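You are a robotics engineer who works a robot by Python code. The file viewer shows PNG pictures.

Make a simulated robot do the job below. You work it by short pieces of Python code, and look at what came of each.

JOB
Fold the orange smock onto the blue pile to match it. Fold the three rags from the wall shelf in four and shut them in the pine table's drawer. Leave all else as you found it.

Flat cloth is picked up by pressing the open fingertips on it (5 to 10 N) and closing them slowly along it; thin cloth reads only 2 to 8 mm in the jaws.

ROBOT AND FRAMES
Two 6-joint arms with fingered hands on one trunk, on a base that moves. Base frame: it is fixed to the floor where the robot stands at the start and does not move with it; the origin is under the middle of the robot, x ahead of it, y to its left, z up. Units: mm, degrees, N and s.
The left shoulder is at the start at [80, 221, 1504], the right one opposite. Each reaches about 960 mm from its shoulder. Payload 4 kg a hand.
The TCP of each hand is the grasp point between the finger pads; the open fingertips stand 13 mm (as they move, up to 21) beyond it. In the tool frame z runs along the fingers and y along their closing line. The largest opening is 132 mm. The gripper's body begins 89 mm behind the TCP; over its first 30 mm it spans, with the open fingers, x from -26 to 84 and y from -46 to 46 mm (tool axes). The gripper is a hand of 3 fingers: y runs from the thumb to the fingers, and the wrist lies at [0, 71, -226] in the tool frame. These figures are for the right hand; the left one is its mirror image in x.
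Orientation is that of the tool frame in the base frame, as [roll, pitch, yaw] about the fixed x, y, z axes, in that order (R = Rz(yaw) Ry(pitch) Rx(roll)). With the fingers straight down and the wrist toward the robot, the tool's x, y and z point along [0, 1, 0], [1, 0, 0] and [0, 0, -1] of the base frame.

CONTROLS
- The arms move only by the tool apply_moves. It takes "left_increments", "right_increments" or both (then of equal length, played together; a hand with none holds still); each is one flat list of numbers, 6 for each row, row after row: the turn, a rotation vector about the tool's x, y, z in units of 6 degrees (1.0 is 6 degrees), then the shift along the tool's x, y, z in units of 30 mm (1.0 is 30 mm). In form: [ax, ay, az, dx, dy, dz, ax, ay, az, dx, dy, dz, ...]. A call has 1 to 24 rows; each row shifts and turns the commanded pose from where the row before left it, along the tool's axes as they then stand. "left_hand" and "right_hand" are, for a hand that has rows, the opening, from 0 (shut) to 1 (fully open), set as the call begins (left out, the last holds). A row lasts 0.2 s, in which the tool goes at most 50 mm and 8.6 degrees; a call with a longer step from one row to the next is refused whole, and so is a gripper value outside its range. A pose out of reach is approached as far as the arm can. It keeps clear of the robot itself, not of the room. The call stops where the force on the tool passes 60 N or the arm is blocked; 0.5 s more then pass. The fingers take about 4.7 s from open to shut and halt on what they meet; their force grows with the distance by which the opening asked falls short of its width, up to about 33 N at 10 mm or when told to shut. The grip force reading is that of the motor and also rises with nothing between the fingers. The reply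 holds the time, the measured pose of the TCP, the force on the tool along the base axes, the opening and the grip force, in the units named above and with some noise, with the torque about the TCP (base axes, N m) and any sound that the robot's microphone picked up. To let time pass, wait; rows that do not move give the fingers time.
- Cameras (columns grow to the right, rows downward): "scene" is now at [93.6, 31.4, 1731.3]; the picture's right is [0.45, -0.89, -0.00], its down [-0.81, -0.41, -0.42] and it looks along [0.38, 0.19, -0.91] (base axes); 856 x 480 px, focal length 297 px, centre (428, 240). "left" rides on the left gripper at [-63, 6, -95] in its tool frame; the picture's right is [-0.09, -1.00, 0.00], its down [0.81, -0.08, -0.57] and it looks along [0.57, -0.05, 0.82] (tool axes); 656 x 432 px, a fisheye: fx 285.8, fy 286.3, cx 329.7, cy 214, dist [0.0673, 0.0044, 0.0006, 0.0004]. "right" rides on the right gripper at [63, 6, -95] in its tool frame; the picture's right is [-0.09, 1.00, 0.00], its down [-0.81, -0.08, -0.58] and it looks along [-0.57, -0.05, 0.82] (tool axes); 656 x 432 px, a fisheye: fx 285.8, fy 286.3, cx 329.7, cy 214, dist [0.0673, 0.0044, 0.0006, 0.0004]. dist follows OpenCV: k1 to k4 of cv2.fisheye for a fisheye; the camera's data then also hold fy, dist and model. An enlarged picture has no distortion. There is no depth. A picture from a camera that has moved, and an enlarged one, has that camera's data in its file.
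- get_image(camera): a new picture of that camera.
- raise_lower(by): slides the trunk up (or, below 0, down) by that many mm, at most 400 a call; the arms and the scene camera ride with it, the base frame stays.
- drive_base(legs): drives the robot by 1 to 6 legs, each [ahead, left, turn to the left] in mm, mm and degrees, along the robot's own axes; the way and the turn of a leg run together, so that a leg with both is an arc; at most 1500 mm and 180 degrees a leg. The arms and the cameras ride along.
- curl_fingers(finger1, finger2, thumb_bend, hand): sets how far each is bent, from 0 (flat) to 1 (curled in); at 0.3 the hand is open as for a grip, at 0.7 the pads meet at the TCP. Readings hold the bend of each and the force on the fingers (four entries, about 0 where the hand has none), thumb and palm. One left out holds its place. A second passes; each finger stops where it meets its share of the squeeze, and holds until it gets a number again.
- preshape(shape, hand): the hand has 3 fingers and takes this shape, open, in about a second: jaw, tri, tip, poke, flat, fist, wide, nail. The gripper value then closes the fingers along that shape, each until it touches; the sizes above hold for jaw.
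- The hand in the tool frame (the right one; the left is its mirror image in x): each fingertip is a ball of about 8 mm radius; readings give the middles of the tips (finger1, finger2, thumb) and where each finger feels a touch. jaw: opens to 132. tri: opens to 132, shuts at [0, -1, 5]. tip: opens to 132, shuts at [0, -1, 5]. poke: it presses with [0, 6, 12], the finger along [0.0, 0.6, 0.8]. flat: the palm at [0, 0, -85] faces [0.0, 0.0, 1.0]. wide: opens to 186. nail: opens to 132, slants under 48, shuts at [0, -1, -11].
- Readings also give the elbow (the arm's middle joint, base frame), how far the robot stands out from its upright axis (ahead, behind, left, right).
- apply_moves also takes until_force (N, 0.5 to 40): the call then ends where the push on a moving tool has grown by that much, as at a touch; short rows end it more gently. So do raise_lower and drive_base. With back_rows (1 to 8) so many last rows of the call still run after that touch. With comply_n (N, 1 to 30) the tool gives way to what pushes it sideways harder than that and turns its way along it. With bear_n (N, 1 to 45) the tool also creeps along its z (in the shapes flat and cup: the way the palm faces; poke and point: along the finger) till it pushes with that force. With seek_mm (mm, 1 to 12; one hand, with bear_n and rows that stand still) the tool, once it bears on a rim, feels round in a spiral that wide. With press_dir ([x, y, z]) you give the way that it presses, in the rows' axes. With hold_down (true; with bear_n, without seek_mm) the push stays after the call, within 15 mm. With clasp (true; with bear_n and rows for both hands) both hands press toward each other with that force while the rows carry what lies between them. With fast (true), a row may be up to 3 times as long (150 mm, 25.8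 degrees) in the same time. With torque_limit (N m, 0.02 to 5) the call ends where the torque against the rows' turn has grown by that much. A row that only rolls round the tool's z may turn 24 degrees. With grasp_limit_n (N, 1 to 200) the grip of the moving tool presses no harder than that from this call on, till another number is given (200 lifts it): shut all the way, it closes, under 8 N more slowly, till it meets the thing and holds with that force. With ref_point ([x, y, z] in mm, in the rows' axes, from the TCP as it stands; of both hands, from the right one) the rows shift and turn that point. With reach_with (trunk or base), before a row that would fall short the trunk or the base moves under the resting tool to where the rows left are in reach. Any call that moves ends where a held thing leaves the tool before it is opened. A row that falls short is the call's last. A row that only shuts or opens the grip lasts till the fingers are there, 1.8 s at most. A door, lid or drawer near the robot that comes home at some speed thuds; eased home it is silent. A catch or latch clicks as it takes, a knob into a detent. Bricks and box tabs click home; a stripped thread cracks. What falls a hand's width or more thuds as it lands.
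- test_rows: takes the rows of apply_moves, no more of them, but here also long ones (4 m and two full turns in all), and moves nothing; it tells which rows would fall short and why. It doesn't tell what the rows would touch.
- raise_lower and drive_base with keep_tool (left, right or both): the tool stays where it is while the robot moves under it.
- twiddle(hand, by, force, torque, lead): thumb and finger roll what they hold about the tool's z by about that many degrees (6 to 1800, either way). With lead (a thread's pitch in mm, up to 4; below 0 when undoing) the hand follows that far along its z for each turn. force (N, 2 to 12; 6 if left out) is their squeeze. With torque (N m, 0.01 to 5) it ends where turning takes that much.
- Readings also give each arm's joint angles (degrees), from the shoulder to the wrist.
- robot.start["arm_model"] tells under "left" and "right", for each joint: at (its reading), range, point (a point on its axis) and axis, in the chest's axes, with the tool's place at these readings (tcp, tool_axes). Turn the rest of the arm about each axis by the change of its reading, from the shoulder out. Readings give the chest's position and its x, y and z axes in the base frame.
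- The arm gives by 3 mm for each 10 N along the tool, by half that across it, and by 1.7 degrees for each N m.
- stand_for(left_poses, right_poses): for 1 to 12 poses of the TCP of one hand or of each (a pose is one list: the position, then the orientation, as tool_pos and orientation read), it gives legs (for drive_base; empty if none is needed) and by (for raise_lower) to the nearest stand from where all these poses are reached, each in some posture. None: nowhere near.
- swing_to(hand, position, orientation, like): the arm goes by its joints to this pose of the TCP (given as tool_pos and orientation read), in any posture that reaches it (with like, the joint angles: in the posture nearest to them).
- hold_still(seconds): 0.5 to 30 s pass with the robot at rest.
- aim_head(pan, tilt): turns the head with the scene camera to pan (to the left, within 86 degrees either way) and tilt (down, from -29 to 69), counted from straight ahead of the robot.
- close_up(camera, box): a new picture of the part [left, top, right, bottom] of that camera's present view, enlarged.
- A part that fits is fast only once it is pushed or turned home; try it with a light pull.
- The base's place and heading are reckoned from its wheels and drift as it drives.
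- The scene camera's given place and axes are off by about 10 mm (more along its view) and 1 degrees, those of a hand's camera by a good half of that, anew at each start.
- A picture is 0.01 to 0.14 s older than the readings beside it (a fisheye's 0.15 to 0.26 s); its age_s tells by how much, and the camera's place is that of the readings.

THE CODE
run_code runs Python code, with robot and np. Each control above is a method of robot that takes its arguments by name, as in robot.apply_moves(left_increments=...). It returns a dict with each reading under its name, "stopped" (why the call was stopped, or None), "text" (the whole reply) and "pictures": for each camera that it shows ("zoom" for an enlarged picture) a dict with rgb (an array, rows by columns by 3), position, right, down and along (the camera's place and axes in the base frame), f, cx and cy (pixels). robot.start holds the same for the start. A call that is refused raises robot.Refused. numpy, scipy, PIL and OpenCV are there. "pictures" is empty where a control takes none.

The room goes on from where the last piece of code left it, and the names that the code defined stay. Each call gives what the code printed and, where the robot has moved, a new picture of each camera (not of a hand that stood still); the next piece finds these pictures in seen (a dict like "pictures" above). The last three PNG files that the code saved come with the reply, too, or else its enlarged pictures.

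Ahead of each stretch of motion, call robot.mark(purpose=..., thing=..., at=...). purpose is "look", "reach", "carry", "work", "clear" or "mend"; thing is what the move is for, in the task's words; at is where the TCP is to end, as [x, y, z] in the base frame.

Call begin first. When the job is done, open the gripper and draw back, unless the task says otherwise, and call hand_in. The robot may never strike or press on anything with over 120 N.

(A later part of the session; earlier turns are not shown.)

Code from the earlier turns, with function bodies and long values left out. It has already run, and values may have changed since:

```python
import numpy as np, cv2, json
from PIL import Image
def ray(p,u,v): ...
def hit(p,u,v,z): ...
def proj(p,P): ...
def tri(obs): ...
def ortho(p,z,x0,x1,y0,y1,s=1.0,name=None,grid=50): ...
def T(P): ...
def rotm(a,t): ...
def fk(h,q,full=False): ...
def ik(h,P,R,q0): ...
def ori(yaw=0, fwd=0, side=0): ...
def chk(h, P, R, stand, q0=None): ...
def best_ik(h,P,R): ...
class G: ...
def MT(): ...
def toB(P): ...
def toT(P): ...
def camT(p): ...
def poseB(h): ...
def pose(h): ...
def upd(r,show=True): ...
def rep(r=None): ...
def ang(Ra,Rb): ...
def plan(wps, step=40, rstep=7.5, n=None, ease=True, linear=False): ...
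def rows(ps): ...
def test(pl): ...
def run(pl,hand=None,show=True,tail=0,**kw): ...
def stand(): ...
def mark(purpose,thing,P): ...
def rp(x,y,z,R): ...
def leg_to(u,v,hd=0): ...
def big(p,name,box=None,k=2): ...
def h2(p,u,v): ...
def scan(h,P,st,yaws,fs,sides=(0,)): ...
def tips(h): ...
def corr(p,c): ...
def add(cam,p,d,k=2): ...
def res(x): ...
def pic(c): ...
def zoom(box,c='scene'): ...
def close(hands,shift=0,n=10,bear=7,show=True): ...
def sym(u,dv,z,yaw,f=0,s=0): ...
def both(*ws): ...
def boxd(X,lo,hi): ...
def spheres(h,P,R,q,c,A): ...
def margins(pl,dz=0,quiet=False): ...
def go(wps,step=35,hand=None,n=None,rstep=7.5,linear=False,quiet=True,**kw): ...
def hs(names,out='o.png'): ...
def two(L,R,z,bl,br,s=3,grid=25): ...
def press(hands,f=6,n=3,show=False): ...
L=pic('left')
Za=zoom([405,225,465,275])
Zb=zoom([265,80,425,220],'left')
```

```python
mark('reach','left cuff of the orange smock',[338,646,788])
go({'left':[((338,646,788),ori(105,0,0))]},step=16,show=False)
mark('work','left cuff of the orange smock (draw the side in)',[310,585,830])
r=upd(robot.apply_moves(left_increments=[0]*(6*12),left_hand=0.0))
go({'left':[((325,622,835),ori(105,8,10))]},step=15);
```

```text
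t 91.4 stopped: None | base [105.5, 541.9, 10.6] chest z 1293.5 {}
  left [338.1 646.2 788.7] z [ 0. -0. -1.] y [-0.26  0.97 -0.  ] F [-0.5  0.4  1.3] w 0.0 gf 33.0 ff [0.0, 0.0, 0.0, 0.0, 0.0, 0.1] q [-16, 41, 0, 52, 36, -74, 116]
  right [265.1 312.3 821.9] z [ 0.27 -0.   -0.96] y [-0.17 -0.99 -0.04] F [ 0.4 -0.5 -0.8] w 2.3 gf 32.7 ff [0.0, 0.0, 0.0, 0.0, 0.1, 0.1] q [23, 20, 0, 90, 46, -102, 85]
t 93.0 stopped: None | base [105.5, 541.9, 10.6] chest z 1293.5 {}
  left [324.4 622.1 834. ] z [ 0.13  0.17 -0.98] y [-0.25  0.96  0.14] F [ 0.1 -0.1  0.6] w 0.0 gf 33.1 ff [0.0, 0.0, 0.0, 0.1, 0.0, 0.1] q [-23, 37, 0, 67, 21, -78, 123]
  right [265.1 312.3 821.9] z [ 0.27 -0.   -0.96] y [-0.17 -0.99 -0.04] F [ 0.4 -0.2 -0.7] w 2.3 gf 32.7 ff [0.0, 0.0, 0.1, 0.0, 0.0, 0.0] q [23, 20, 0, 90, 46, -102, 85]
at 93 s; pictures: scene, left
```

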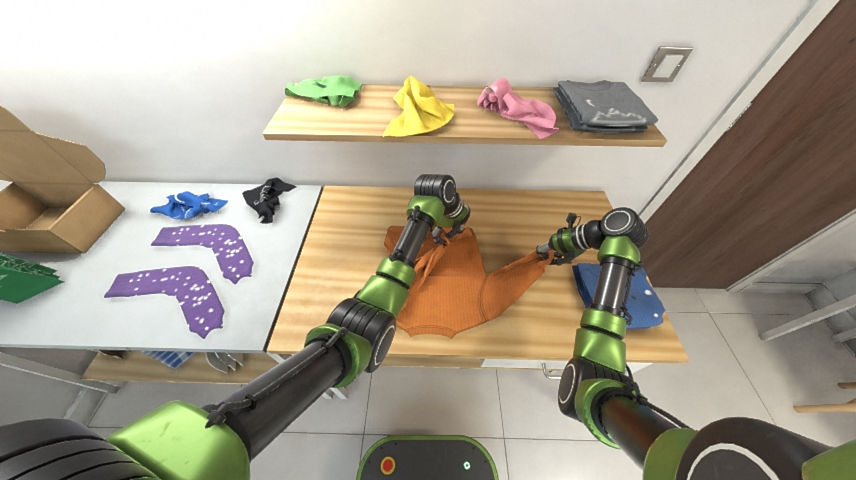

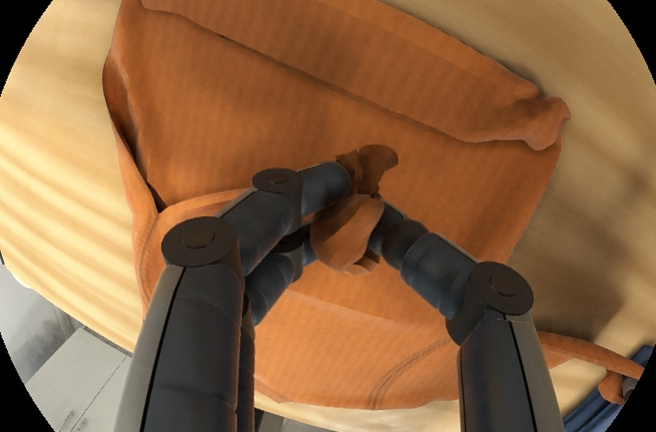

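```python
L=pic('left');Z=zoom([340,210,560,350]);ortho(L,770,20,450,480,850,2,'/tmp/a.bmp',25);ortho(Z,770,20,450,480,850,2,'/tmp/b.bmp',25);hs(['/tmp/a.bmp','/tmp/b.bmp'])
```

```text
at 93 s; pictures: o.png
```

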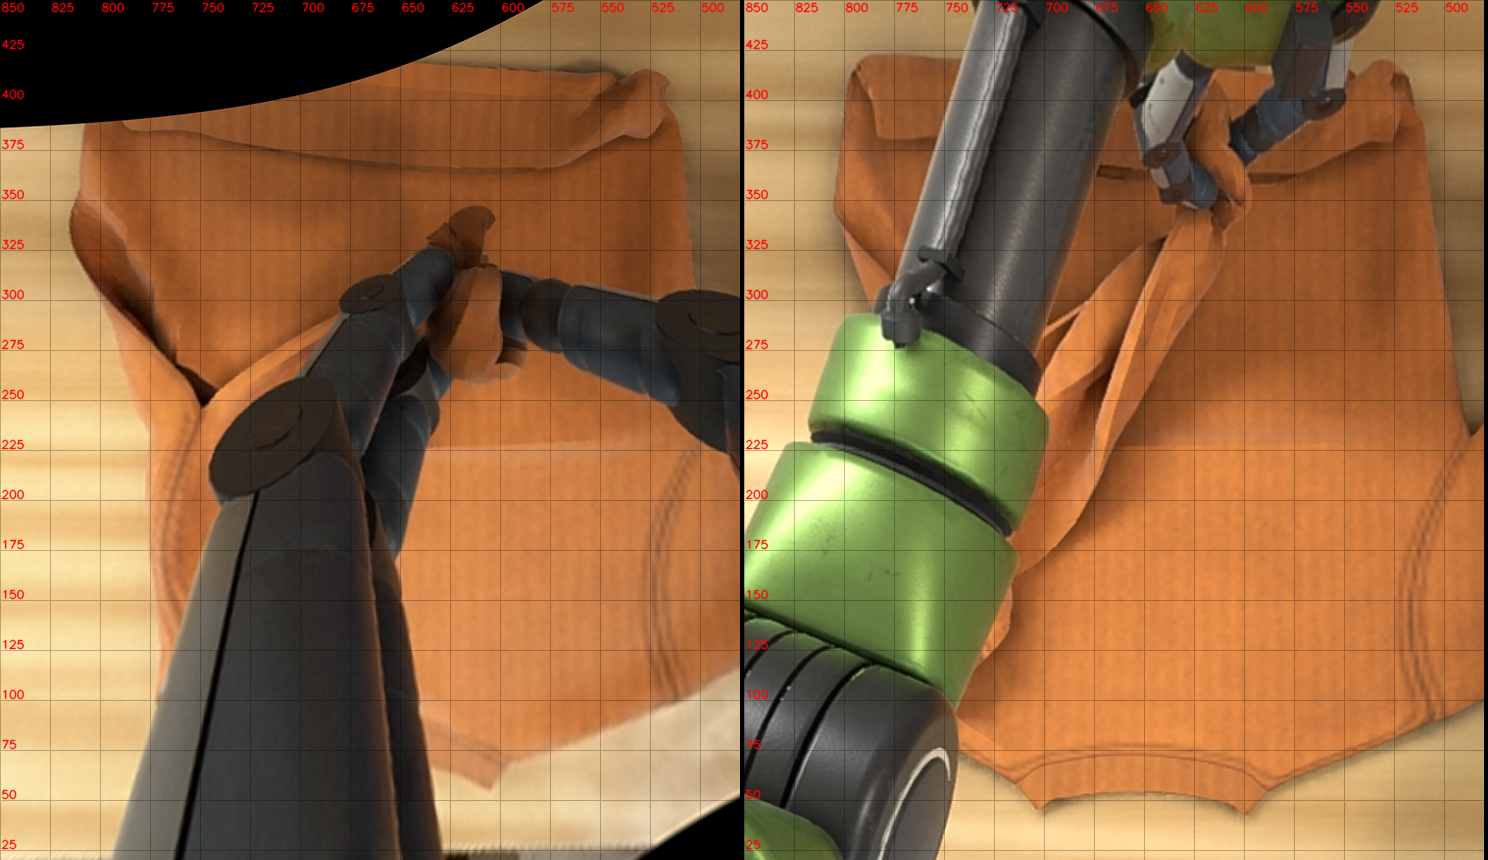

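```python
go({'left':[((312,550,815),ori(108,8,12))]},step=15)
def view2(h,box=(20,450,480,850),z=770,zb=(340,210,560,350)):
    L=pic(h);Z=zoom(list(zb));ortho(L,z,*box,2,'/tmp/a.bmp',25);ortho(Z,z,*box,2,'/tmp/b.bmp',25);hs(['/tmp/a.bmp','/tmp/b.bmp'])
view2('left')
```

```text
t 95.2 stopped: None | base [105.5, 541.9, 10.6] chest z 1293.5 {}
  left [312.  550.2 815. ] z [ 0.15  0.21 -0.97] y [-0.3   0.94  0.15] F [0.3 0.1 0.1] w 0.0 gf 33.0 ff [0.0, 0.0, 0.0, 0.1, 0.0, 0.1] q [-31, 40, 0, 58, 15, -69, 131]
  right [265.1 312.3 821.9] z [ 0.27 -0.   -0.96] y [-0.17 -0.99 -0.04] F [ 0.2 -0.4 -0.2] w 2.3 gf 32.7 ff [0.2, 0.0, 0.1, 0.0, 0.0, 0.0] q [23, 20, 0, 90, 46, -102, 85]
at 95 s; pictures: scene, left, o.png
```

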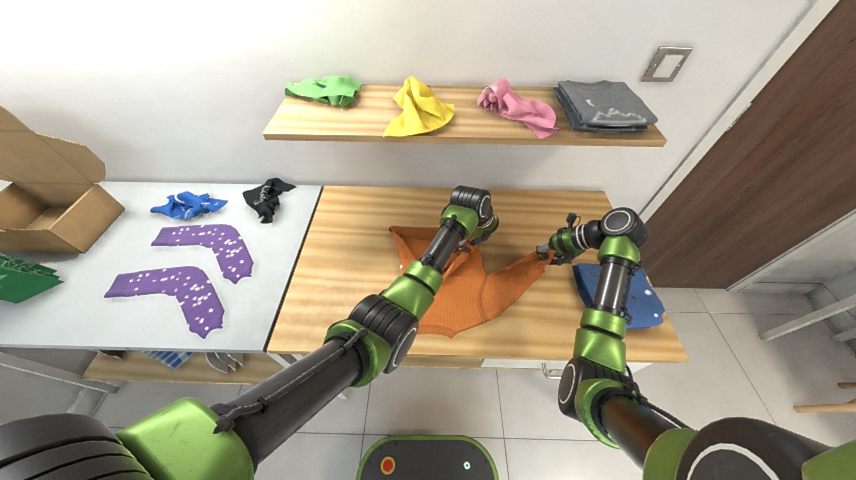

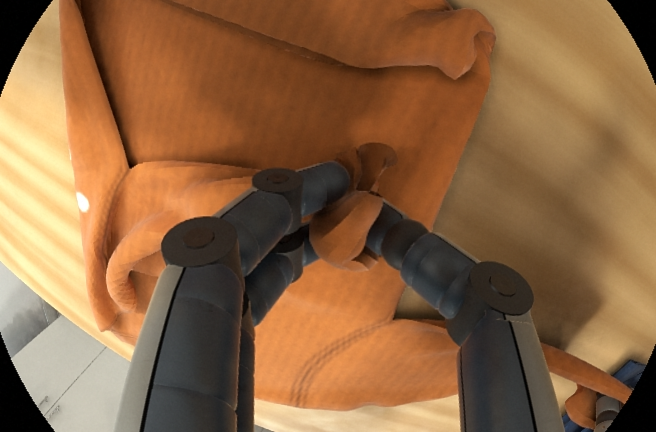

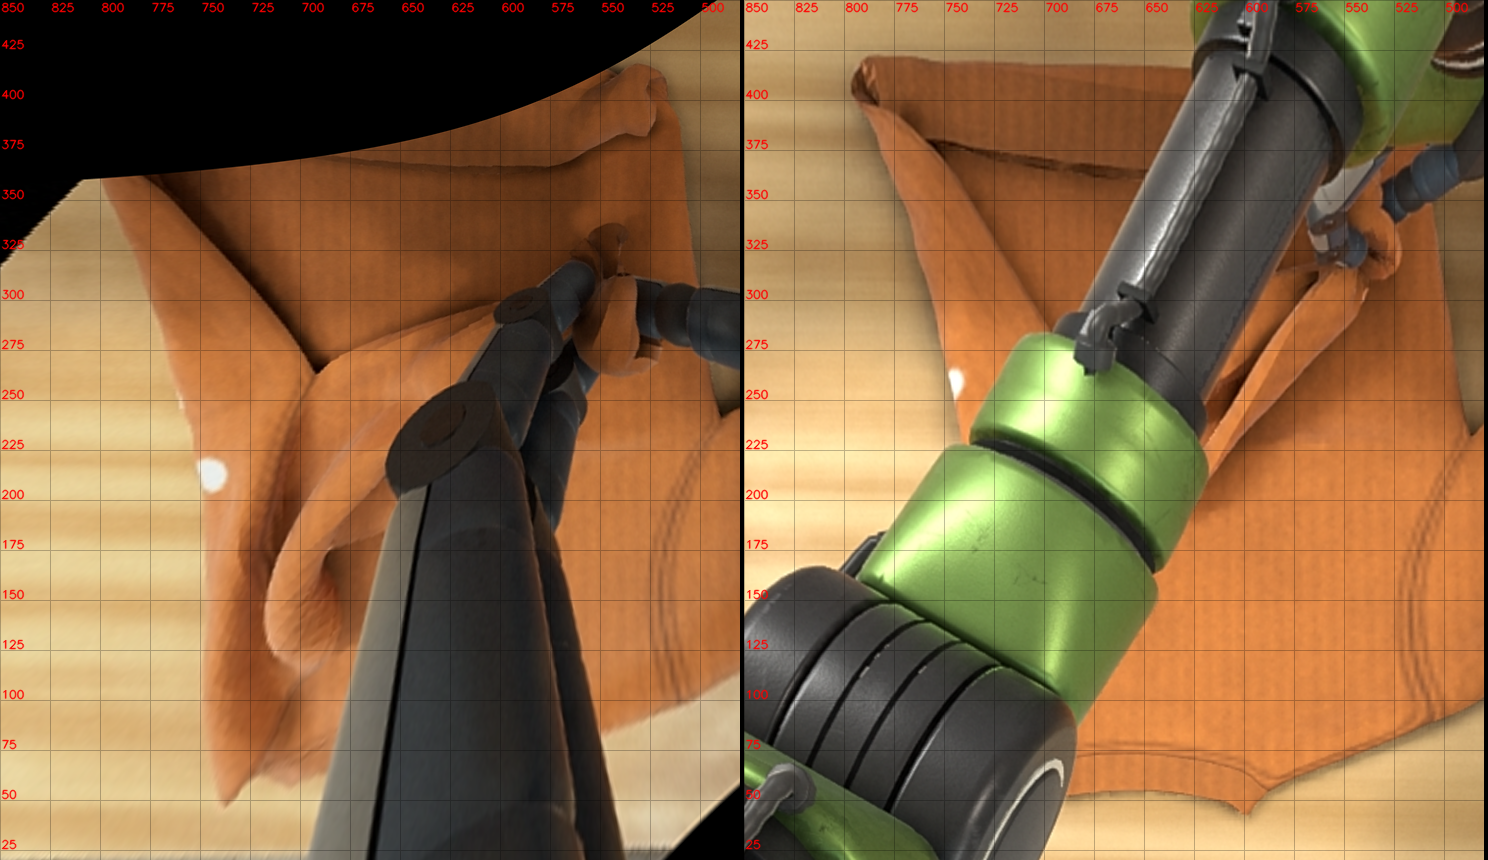

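```python
mark('work','left cuff of the orange smock (set down)',[348,606,792])
go({'left':[((335,575,808),ori(112,8,12)),((350,606,792),ori(115,10,12))]},step=14,show=False)
mark('clear','left cuff of the orange smock',[330,860,870])
go({'left':[((351,604,794),ori(115,10,10))]},n=6,hand=0.36,show=False)
go({'left':[((345,615,850),ori(113,12,5)),((335,740,880),ori(105,12,0)),((330,870,870),ori(95,10,0))]},step=32)
Z=zoom([340,210,560,350]);ortho(Z,770,20,450,450,850,2.4,'o.png',25);
```

```text
t 102.0 stopped: None | base [105.5, 541.9, 10.6] chest z 1293.5 {}
  left [330.7 870.1 869.4] z [ 0.17 -0.01 -0.99] y [-0.09  1.   -0.02] F [-0.1 -0.1  0.5] w 48.6 gf 0.0 ff [0.1, 0.0, 0.0, 0.0, 0.0, 0.0] q [6, 33, 0, 78, 42, -100, 97]
  right [265.1 312.9 822.2] z [ 0.27 -0.   -0.96] y [-0.17 -0.99 -0.04] F [ 0.7 -0.5 -0.5] w 2.3 gf 32.7 ff [0.1, 0.0, 0.1, 0.1, 0.0, 0.0] q [23, 20, 0, 90, 46, -102, 85]
at 102 s; pictures: scene, left, o.png
```

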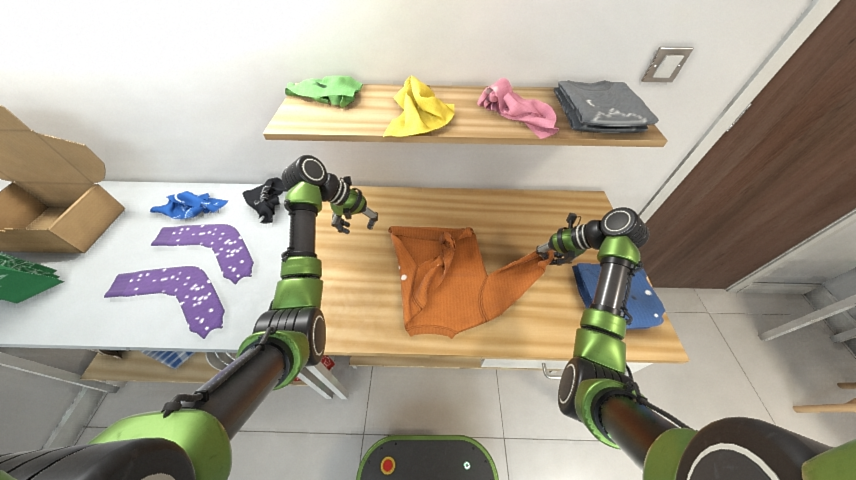

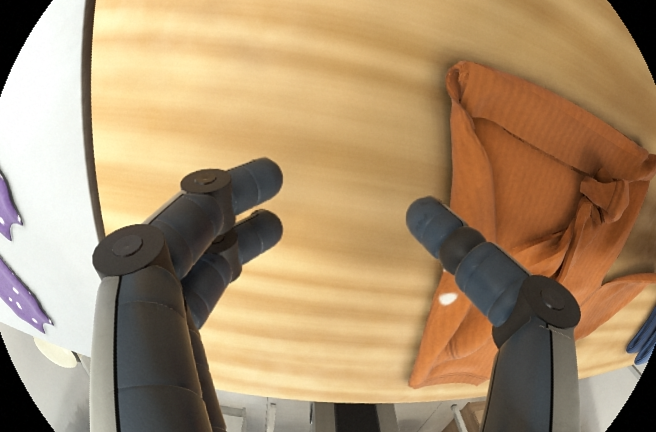

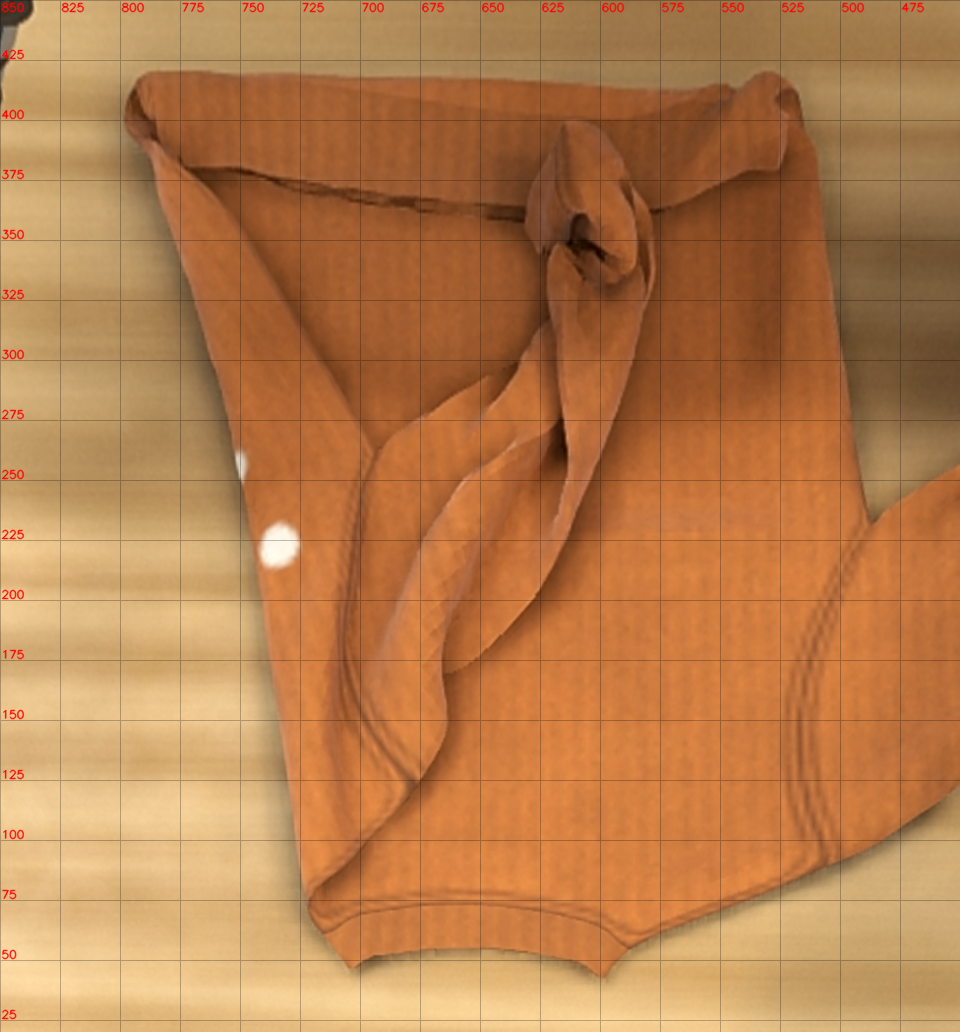

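```python
wp={'right':[((268,400,900),ori(-100,15,0)),((275,540,935),ori(-103,15,-10)),((292,670,885),ori(-107,12,-25)),((305,745,822),ori(-110,10,-35))],
    'left':[((328,905,870),ori(95,10,0)),((325,960,870),ori(95,10,0)),((322,1000,870),ori(95,10,0)),((320,1015,870),ori(95,10,0))]}
pl=plan(wp,step=28);print(margins(pl))
```

```text
left margins [15, 14, 14, 13, 13, 12, 12, 11, 11, 10, 10, 10, 9, 9, 9, 8, 8, 8, 8, 8] end q [20, 38, 71, 44, -107, 84] shelf 30 table 127 dq 1
right margins [13, 12, 11, 10, 10, 10, 11, 11, 12, 13, 14, 16, 18, 21, 23, 26, 30, 34, 35, 34] end q [-36, 47, 46, -9, -73, 138] shelf 62 table 43 dq 9
arm-arm 75
True
at 102 s; pictures: none, as the robot has not moved
```

```python
mark('work','right sleeve of the orange smock (fold in)',[305,745,822])
run(pl);view2('right',box=(20,450,450,850))
```

```text
t 107.6 stopped: None | base [105.5, 541.9, 10.6] chest z 1293.5 {}
  left [ 320.2 1014.4  869.8] z [ 0.18  0.   -0.98] y [-0.08  1.   -0.01] F [-0.2 -0.2  0.1] w 48.6 gf 0.0 ff [0.0, 0.0, 0.1, 0.1, 0.0, 0.0] q [20, 37, 0, 72, 44, -107, 85]
  right [305.6 745.6 822.7] z [ 0.17 -0.56 -0.81] y [-0.34 -0.81  0.49] F [-0.9 -1.1 -1.5] w 2.3 gf 33.4 ff [0.1, 0.1, 0.0, 0.0, 0.0, 0.0] q [-36, 46, 0, 48, -8, -74, 138]
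at 108 s; pictures: scene, right, left, o.png
```

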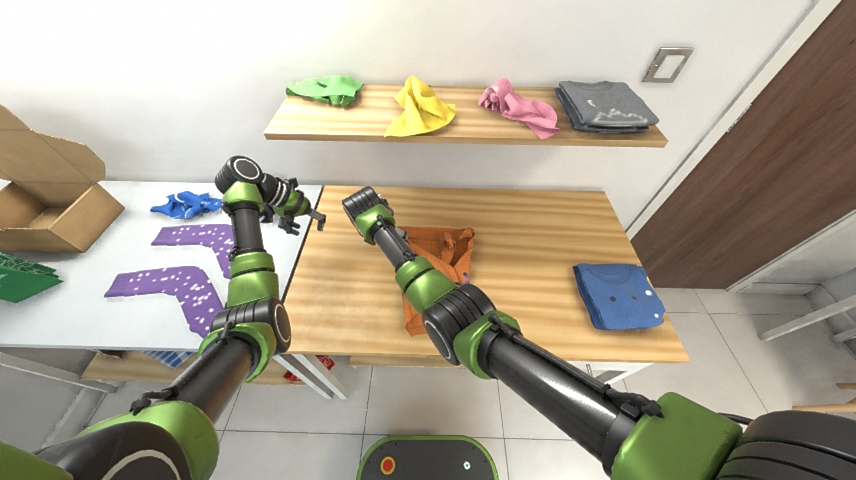

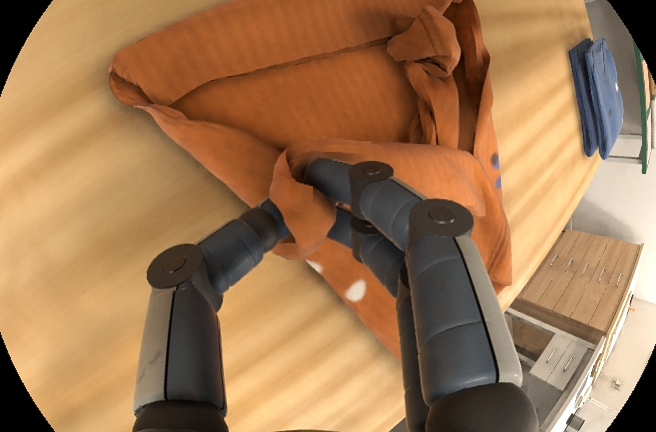

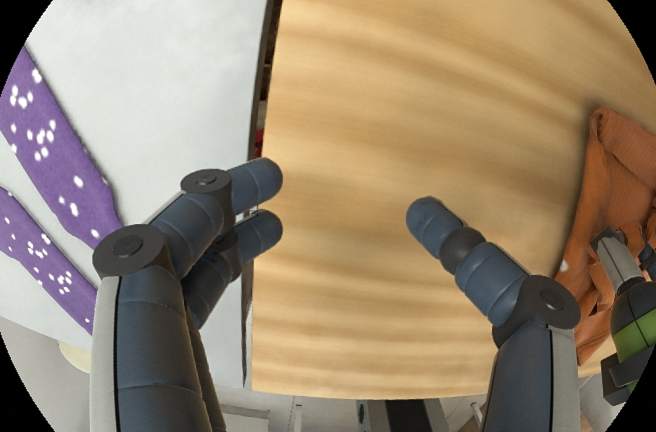

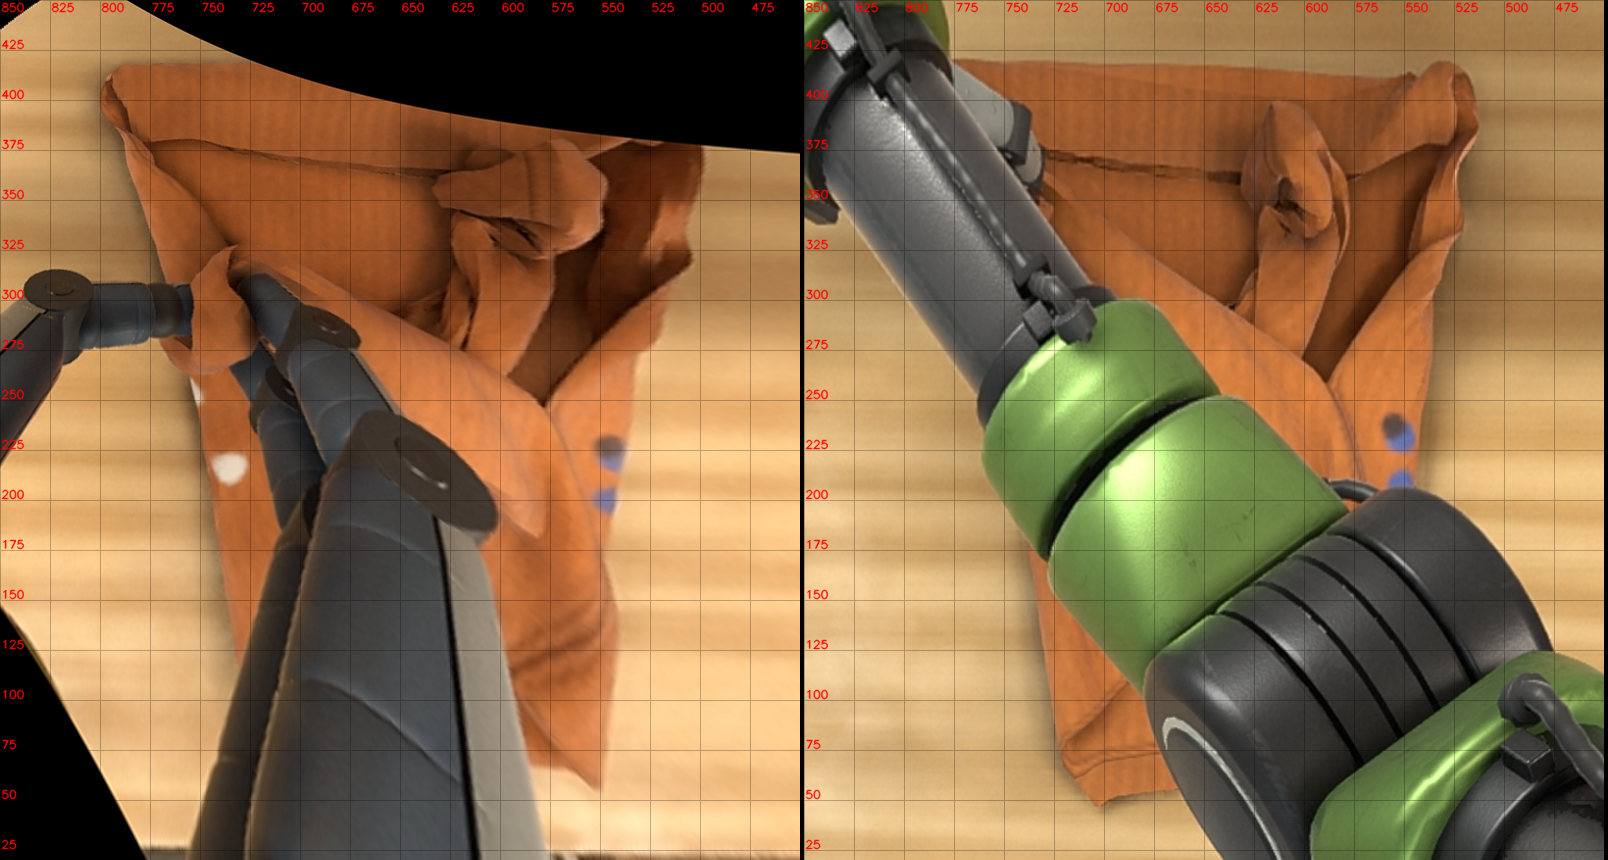

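```python
go({'right':[((308,783,820),ori(-110,10,-35))]},step=12)
view2('right',box=(20,450,450,850))
```

```text
t 109.6 stopped: None | base [105.5, 541.9, 10.6] chest z 1293.5 {}
  left [ 320.2 1014.4  869.8] z [ 0.18  0.   -0.98] y [-0.08  1.   -0.01] F [-0.3 -0.1  0.3] w 48.6 gf 0.0 ff [0.1, 0.0, 0.0, 0.0, 0.1, 0.0] q [19, 37, 0, 72, 44, -107, 85]
  right [308.3 783.3 820. ] z [ 0.17 -0.56 -0.81] y [-0.33 -0.81  0.49] F [-0.9 -2.3 -1.5] w 2.3 gf 32.7 ff [0.0, 0.0, 0.1, 0.0, 0.0, 0.1] q [-38, 54, 0, 32, -10, -67, 141]
at 110 s; pictures: scene, right, o.png
```

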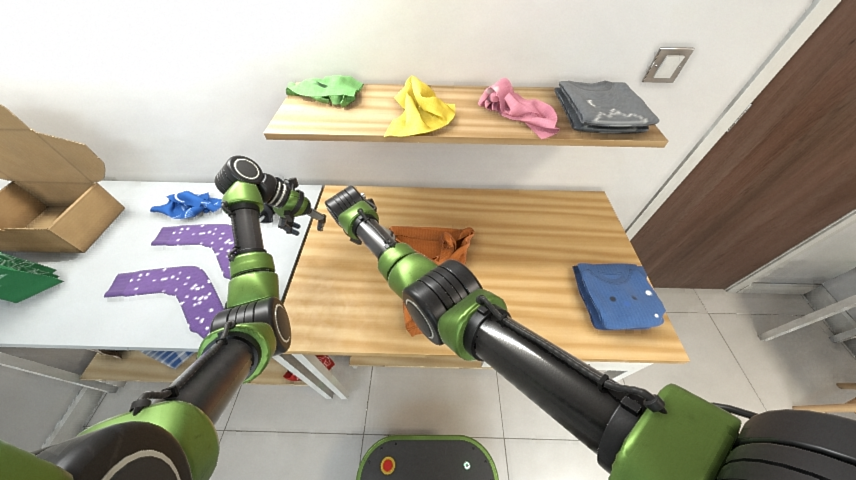

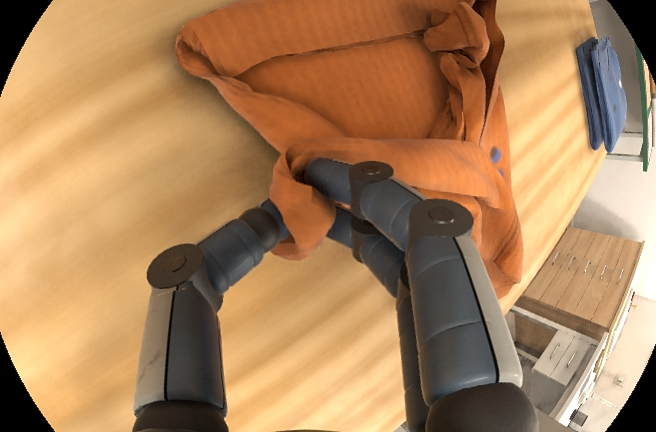

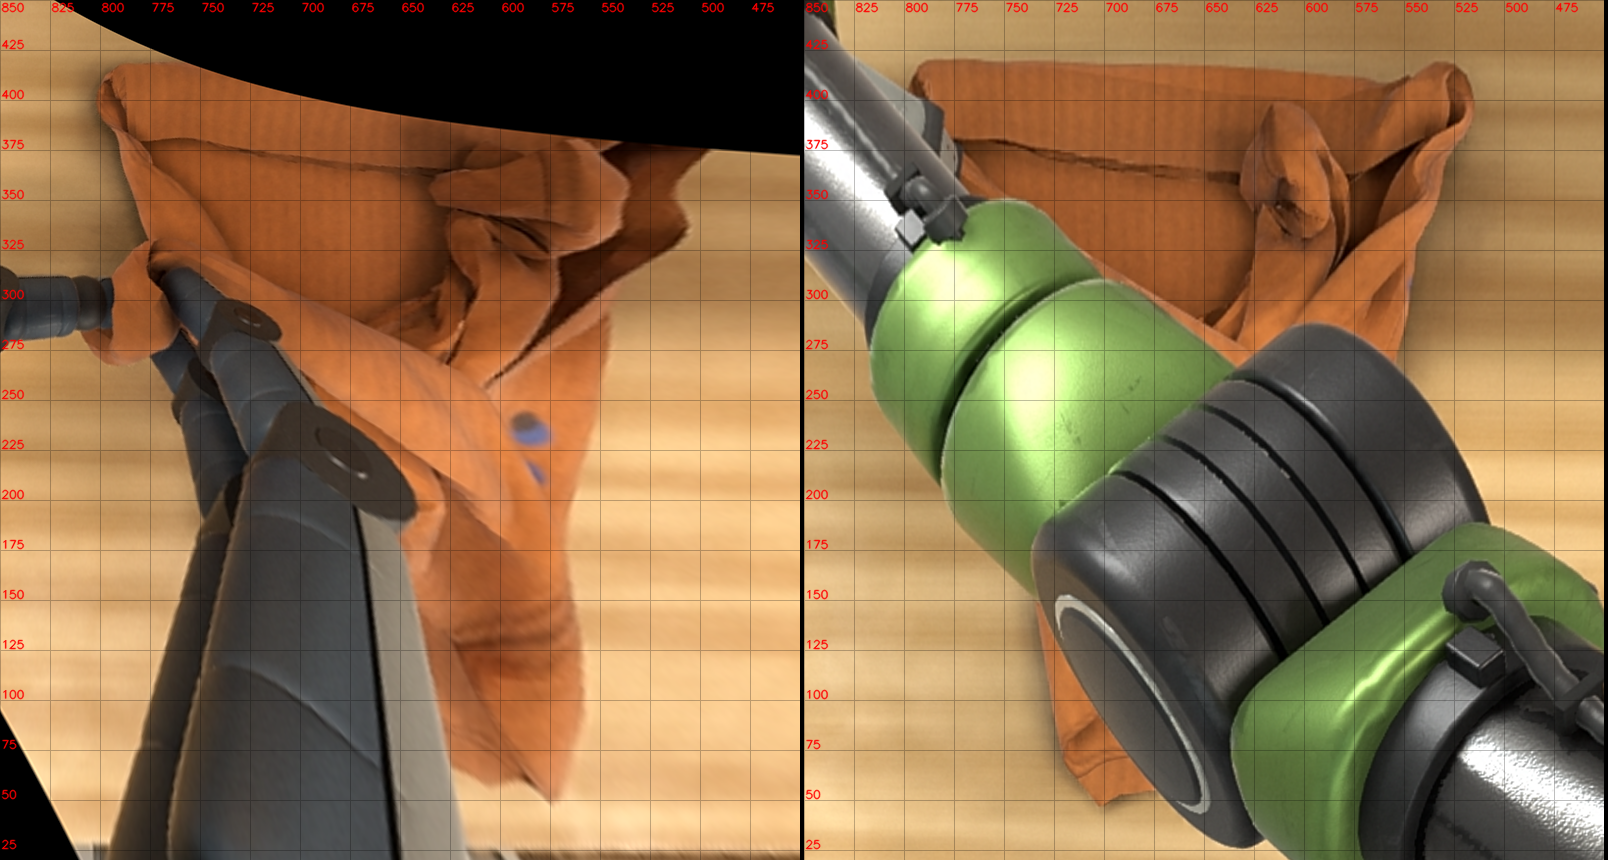

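```python
mark('work','right cuff of the orange smock (set down)',[335,698,800])
go({'right':[((326,740,812),ori(-110,10,-35)),((336,698,800),ori(-112,10,-32))]},step=16,show=False)
mark('clear','right cuff of the orange smock',[370,480,860])
go({'right':[((337,701,803),ori(-112,10,-30))]},n=6,hand=0.36,show=False)
go({'right':[((332,700,858),ori(-110,12,-20)),((345,590,885),ori(-100,18,-5)),((365,470,860),ori(-92,18,0))],
    'left':[((322,1010,870),ori(95,12,0)),((345,930,868),ori(93,16,0)),((365,840,860),ori(92,18,0))]},step=32,quiet=False)
Z=zoom([340,210,560,350]);ortho(Z,770,20,450,450,850,2.4,'o.png',25);
```

```text
left margins [8, 9, 9, 10, 12, 14, 16, 17, 19, 21, 22, 23] end q [2, 33, 75, 41, -91, 89] shelf 30 table 117 dq 2
right margins [39, 39, 37, 35, 33, 30, 29, 27, 25, 24, 23, 22] end q [5, 32, 78, 41, -92, 90] shelf 30 table 47 dq 8
arm-arm 127
t 117.5 stopped: None | base [105.5, 541.9, 10.6] chest z 1293.5 {}
  left [364.7 840.2 860. ] z [ 0.31  0.   -0.95] y [-0.03  1.   -0.01] F [-0.3 -0.2  0.3] w 48.6 gf 0.0 ff [0.1, 0.0, 0.0, 0.0, 0.0, 0.0] q [2, 33, 0, 76, 41, -92, 90]
  right [364.4 469.6 859.4] z [ 0.31 -0.   -0.95] y [-0.04 -1.   -0.01] F [ 0.3 -0.7 -0.6] w 48.6 gf 0.0 ff [0.0, 0.0, 0.1, 0.0, 0.1, 0.0] q [5, 31, 0, 79, 41, -92, 90]
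at 117 s; pictures: scene, right, left, o.png
```

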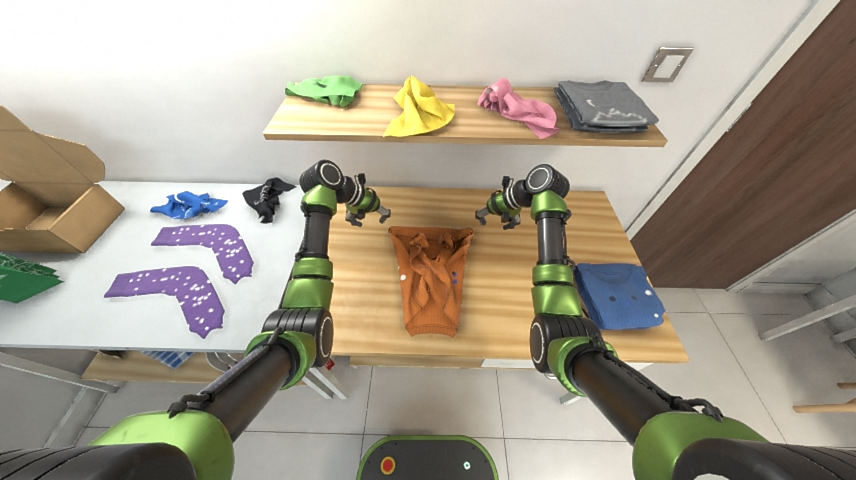

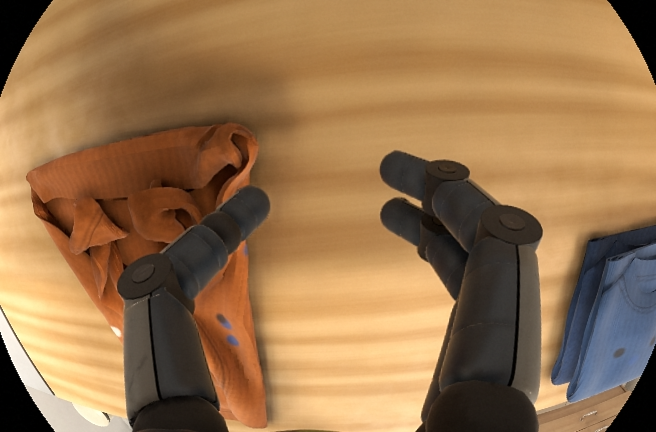

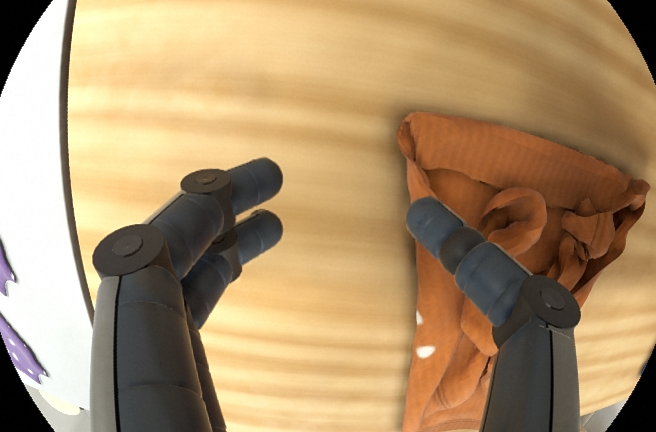

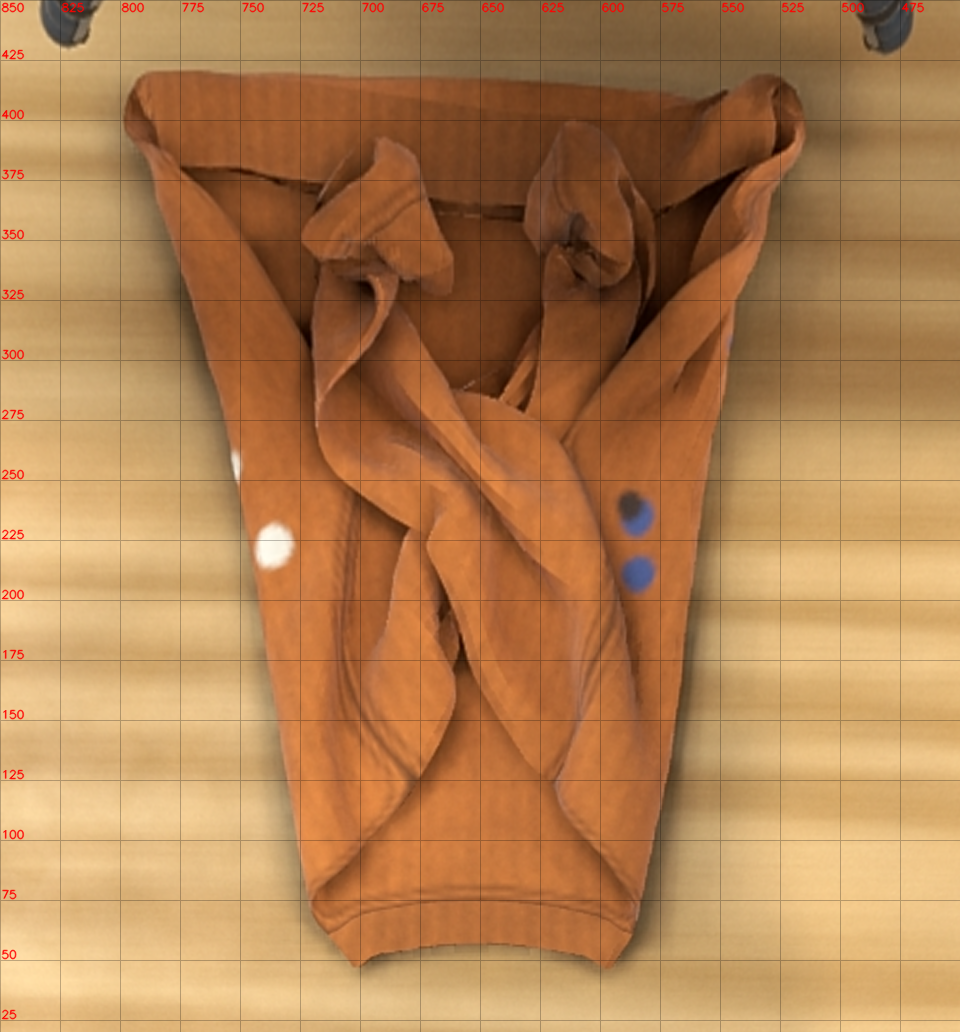

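```python
Za=zoom([380,220,485,300]);Zb=zoom([390,90,656,330],'left');Zc=zoom([10,100,290,340],'right')
Image.fromarray(Za['rgb']).save('a.png');Image.fromarray(Zb['rgb']).save('b.png');Image.fromarray(Zc['rgb']).save('c.png')
```

```text
at 117 s; pictures: a.png, b.png, c.png
```

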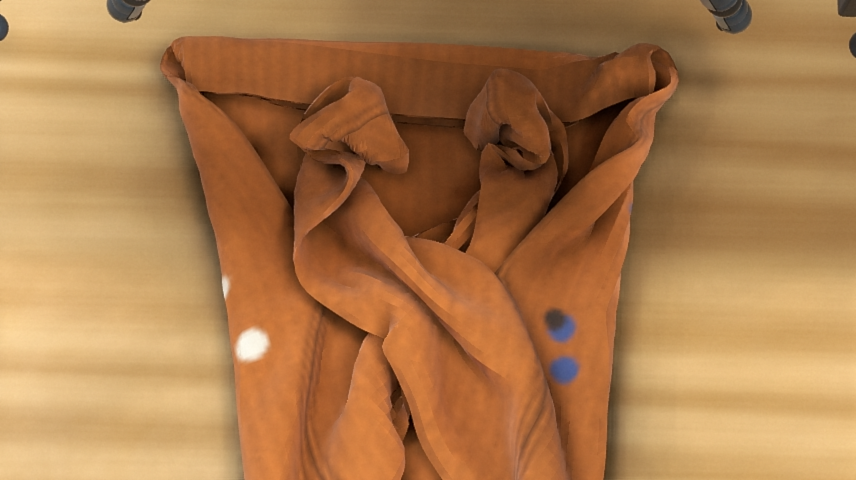

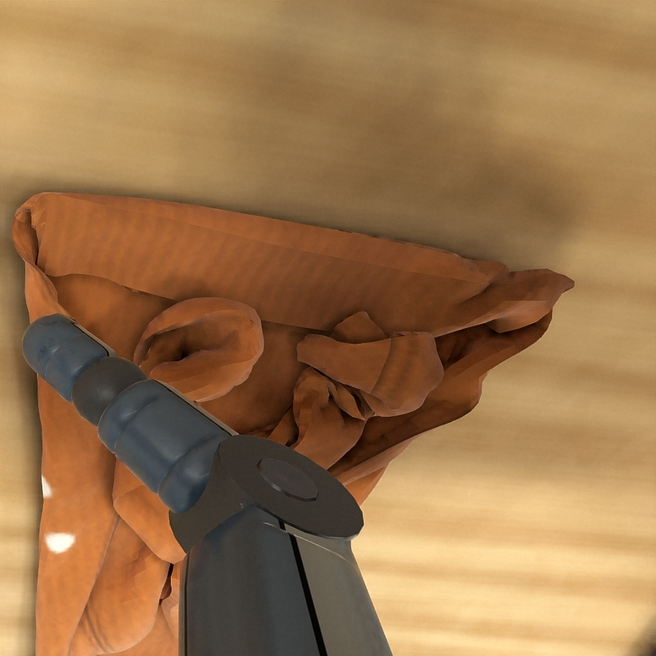

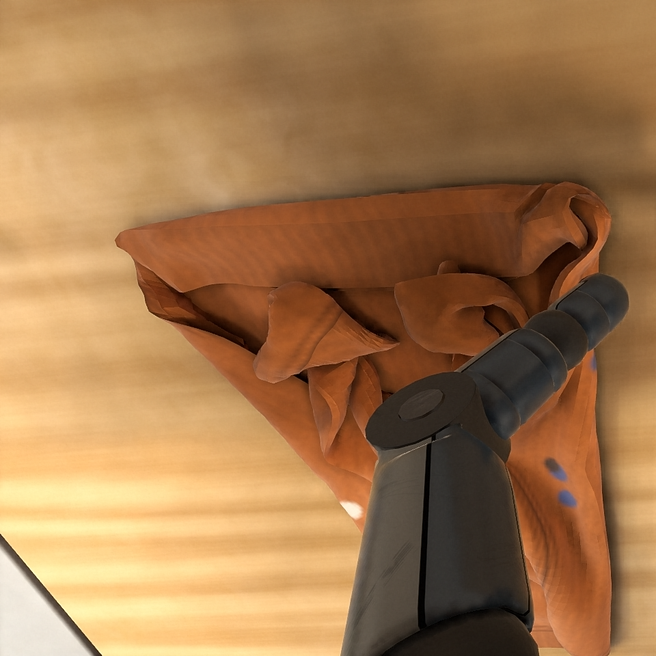

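```python
for n,o in {'white':[(Za,252,344),(Zb,60,542)],'blue':[(Za,564,370),(Zc,567,498)],'cuffA left tip':[(Za,291,135),(Zc,257,375)],'cuffA top':[(Za,357,78),(Zc,295,283)],'cuffA right tip':[(Za,406,171),(Zc,398,345)],
 'cuffB top':[(Za,512,70),(Zb,428,334)],'cuffB left':[(Za,466,135),(Zb,298,352)],'R corner':[(Za,677,78),(Zb,574,283),(Zc,610,212)],'L corner':[(Za,162,65),(Zb,15,222),(Zc,116,240)],'sleeve':[(Za,386,335),(Zb,176,562)]}.items():
    X,e=tri(o);print(n,X.round(),np.round(e,1))
```

```text
white [220. 737. 773.] [2.5 2.5]
blue [213. 586. 768.] [2.1 2.1]
cuffA left tip [332. 722. 795.] [0.4 0.4]
cuffA top [378. 689. 786.] [0.2 0.2]
cuffA right tip [332. 663. 767.] [1.3 1.3]
cuffB top [374. 607. 798.] [1.2 1.2]
cuffB left [353. 631. 768.] [1.6 1.6]
R corner [396. 517. 775.] [4.8 7.6 4.3]
L corner [406. 800. 767.] [4.  3.3 6.7]
sleeve [220. 671. 783.] [1.3 1.3]
at 117 s; pictures: none, as the robot has not moved
```

```python
mark('work','cuffs of the orange smock (press flat)',[354,652,785])
go({'left':[((356,720,852),ori(92,16,0)),((354,652,822),ori(92,10,0))]},step=28,hand=0.55,show=False,quiet=False)
go({'left':[((354,652,787),ori(92,6,0))]},step=12,show=False)
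press(['left'],f=8,show=True);
```

```text
left margins [23, 24, 26, 27, 29, 30, 32, 34, 35] end q [-15, 40, 59, 37, -79, 102] shelf 30 table 80 dq 4
arm-arm 24
t 122.4 stopped: None | base [105.5, 541.9, 10.6] chest z 1293.5 {}
  left [355.1 652.1 785.6] z [ 0.1   0.   -0.99] y [-0.03  1.   -0.  ] F [-0.6 -0.   5.3] w 74.5 gf 0.1 ff [0.0, 0.0, 0.0, 0.1, 0.1, 0.0] q [-15, 43, 0, 48, 38, -76, 99]
  right [364.9 469.7 859.5] z [ 0.31 -0.   -0.95] y [-0.04 -1.   -0.01] F [ 0.  -0.5 -0.8] w 48.6 gf 0.0 ff [0.1, 0.0, 0.0, 0.0, 0.0, 0.0] q [5, 31, 0, 79, 41, -92, 90]
at 122 s; pictures: scene, left
```

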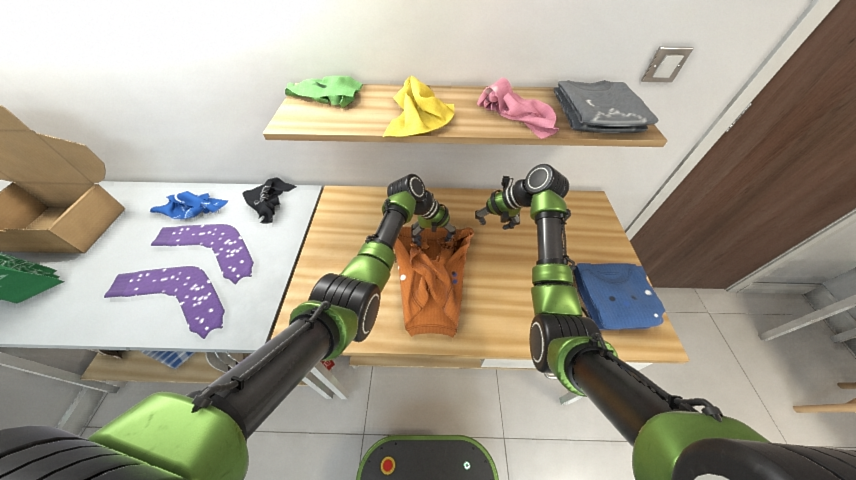

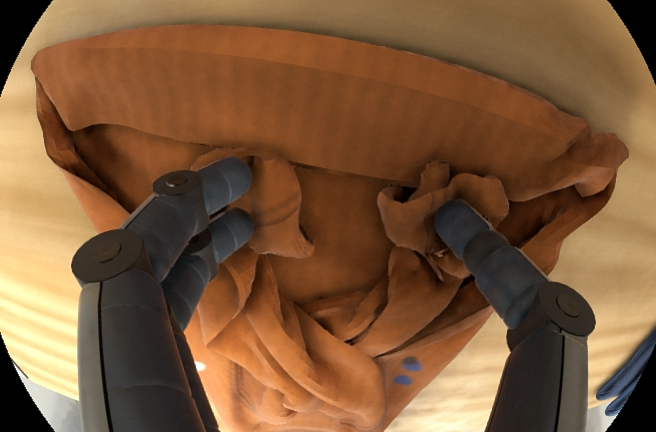

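```python
mark('reach','hem corners of the orange smock',[392,790,835])
go({'left':[((356,660,828),ori(92,12,0)),((385,790,838),ori(92,14,0))]},step=28)
Za=zoom([380,220,485,300]);Zb=zoom([300,60,656,330],'left');Zc=zoom([10,100,290,340],'right')
Image.fromarray(Za['rgb']).save('a.png');Image.fromarray(Zb['rgb']).save('b.png');Image.fromarray(Zc['rgb']).save('c.png')
```

```text
t 124.8 stopped: None | base [105.5, 541.9, 10.6] chest z 1293.5 {}
  left [384.2 790.2 835.5] z [ 0.24 -0.01 -0.97] y [-0.03  1.   -0.01] F [-0.3 -0.7  0.6] w 71.6 gf 0.1 ff [0.0, 0.0, 0.0, 0.0, 0.1, 0.0] q [-2, 38, 0, 63, 40, -86, 91]
  right [365.1 470.  859.3] z [ 0.31 -0.   -0.95] y [-0.04 -1.   -0.01] F [ 0.4  0.  -0.8] w 48.6 gf 0.1 ff [0.0, 0.1, 0.1, 0.0, 0.0, 0.1] q [5, 31, 0, 79, 41, -92, 90]
at 125 s; pictures: scene, left, a.png, b.png, c.png
```

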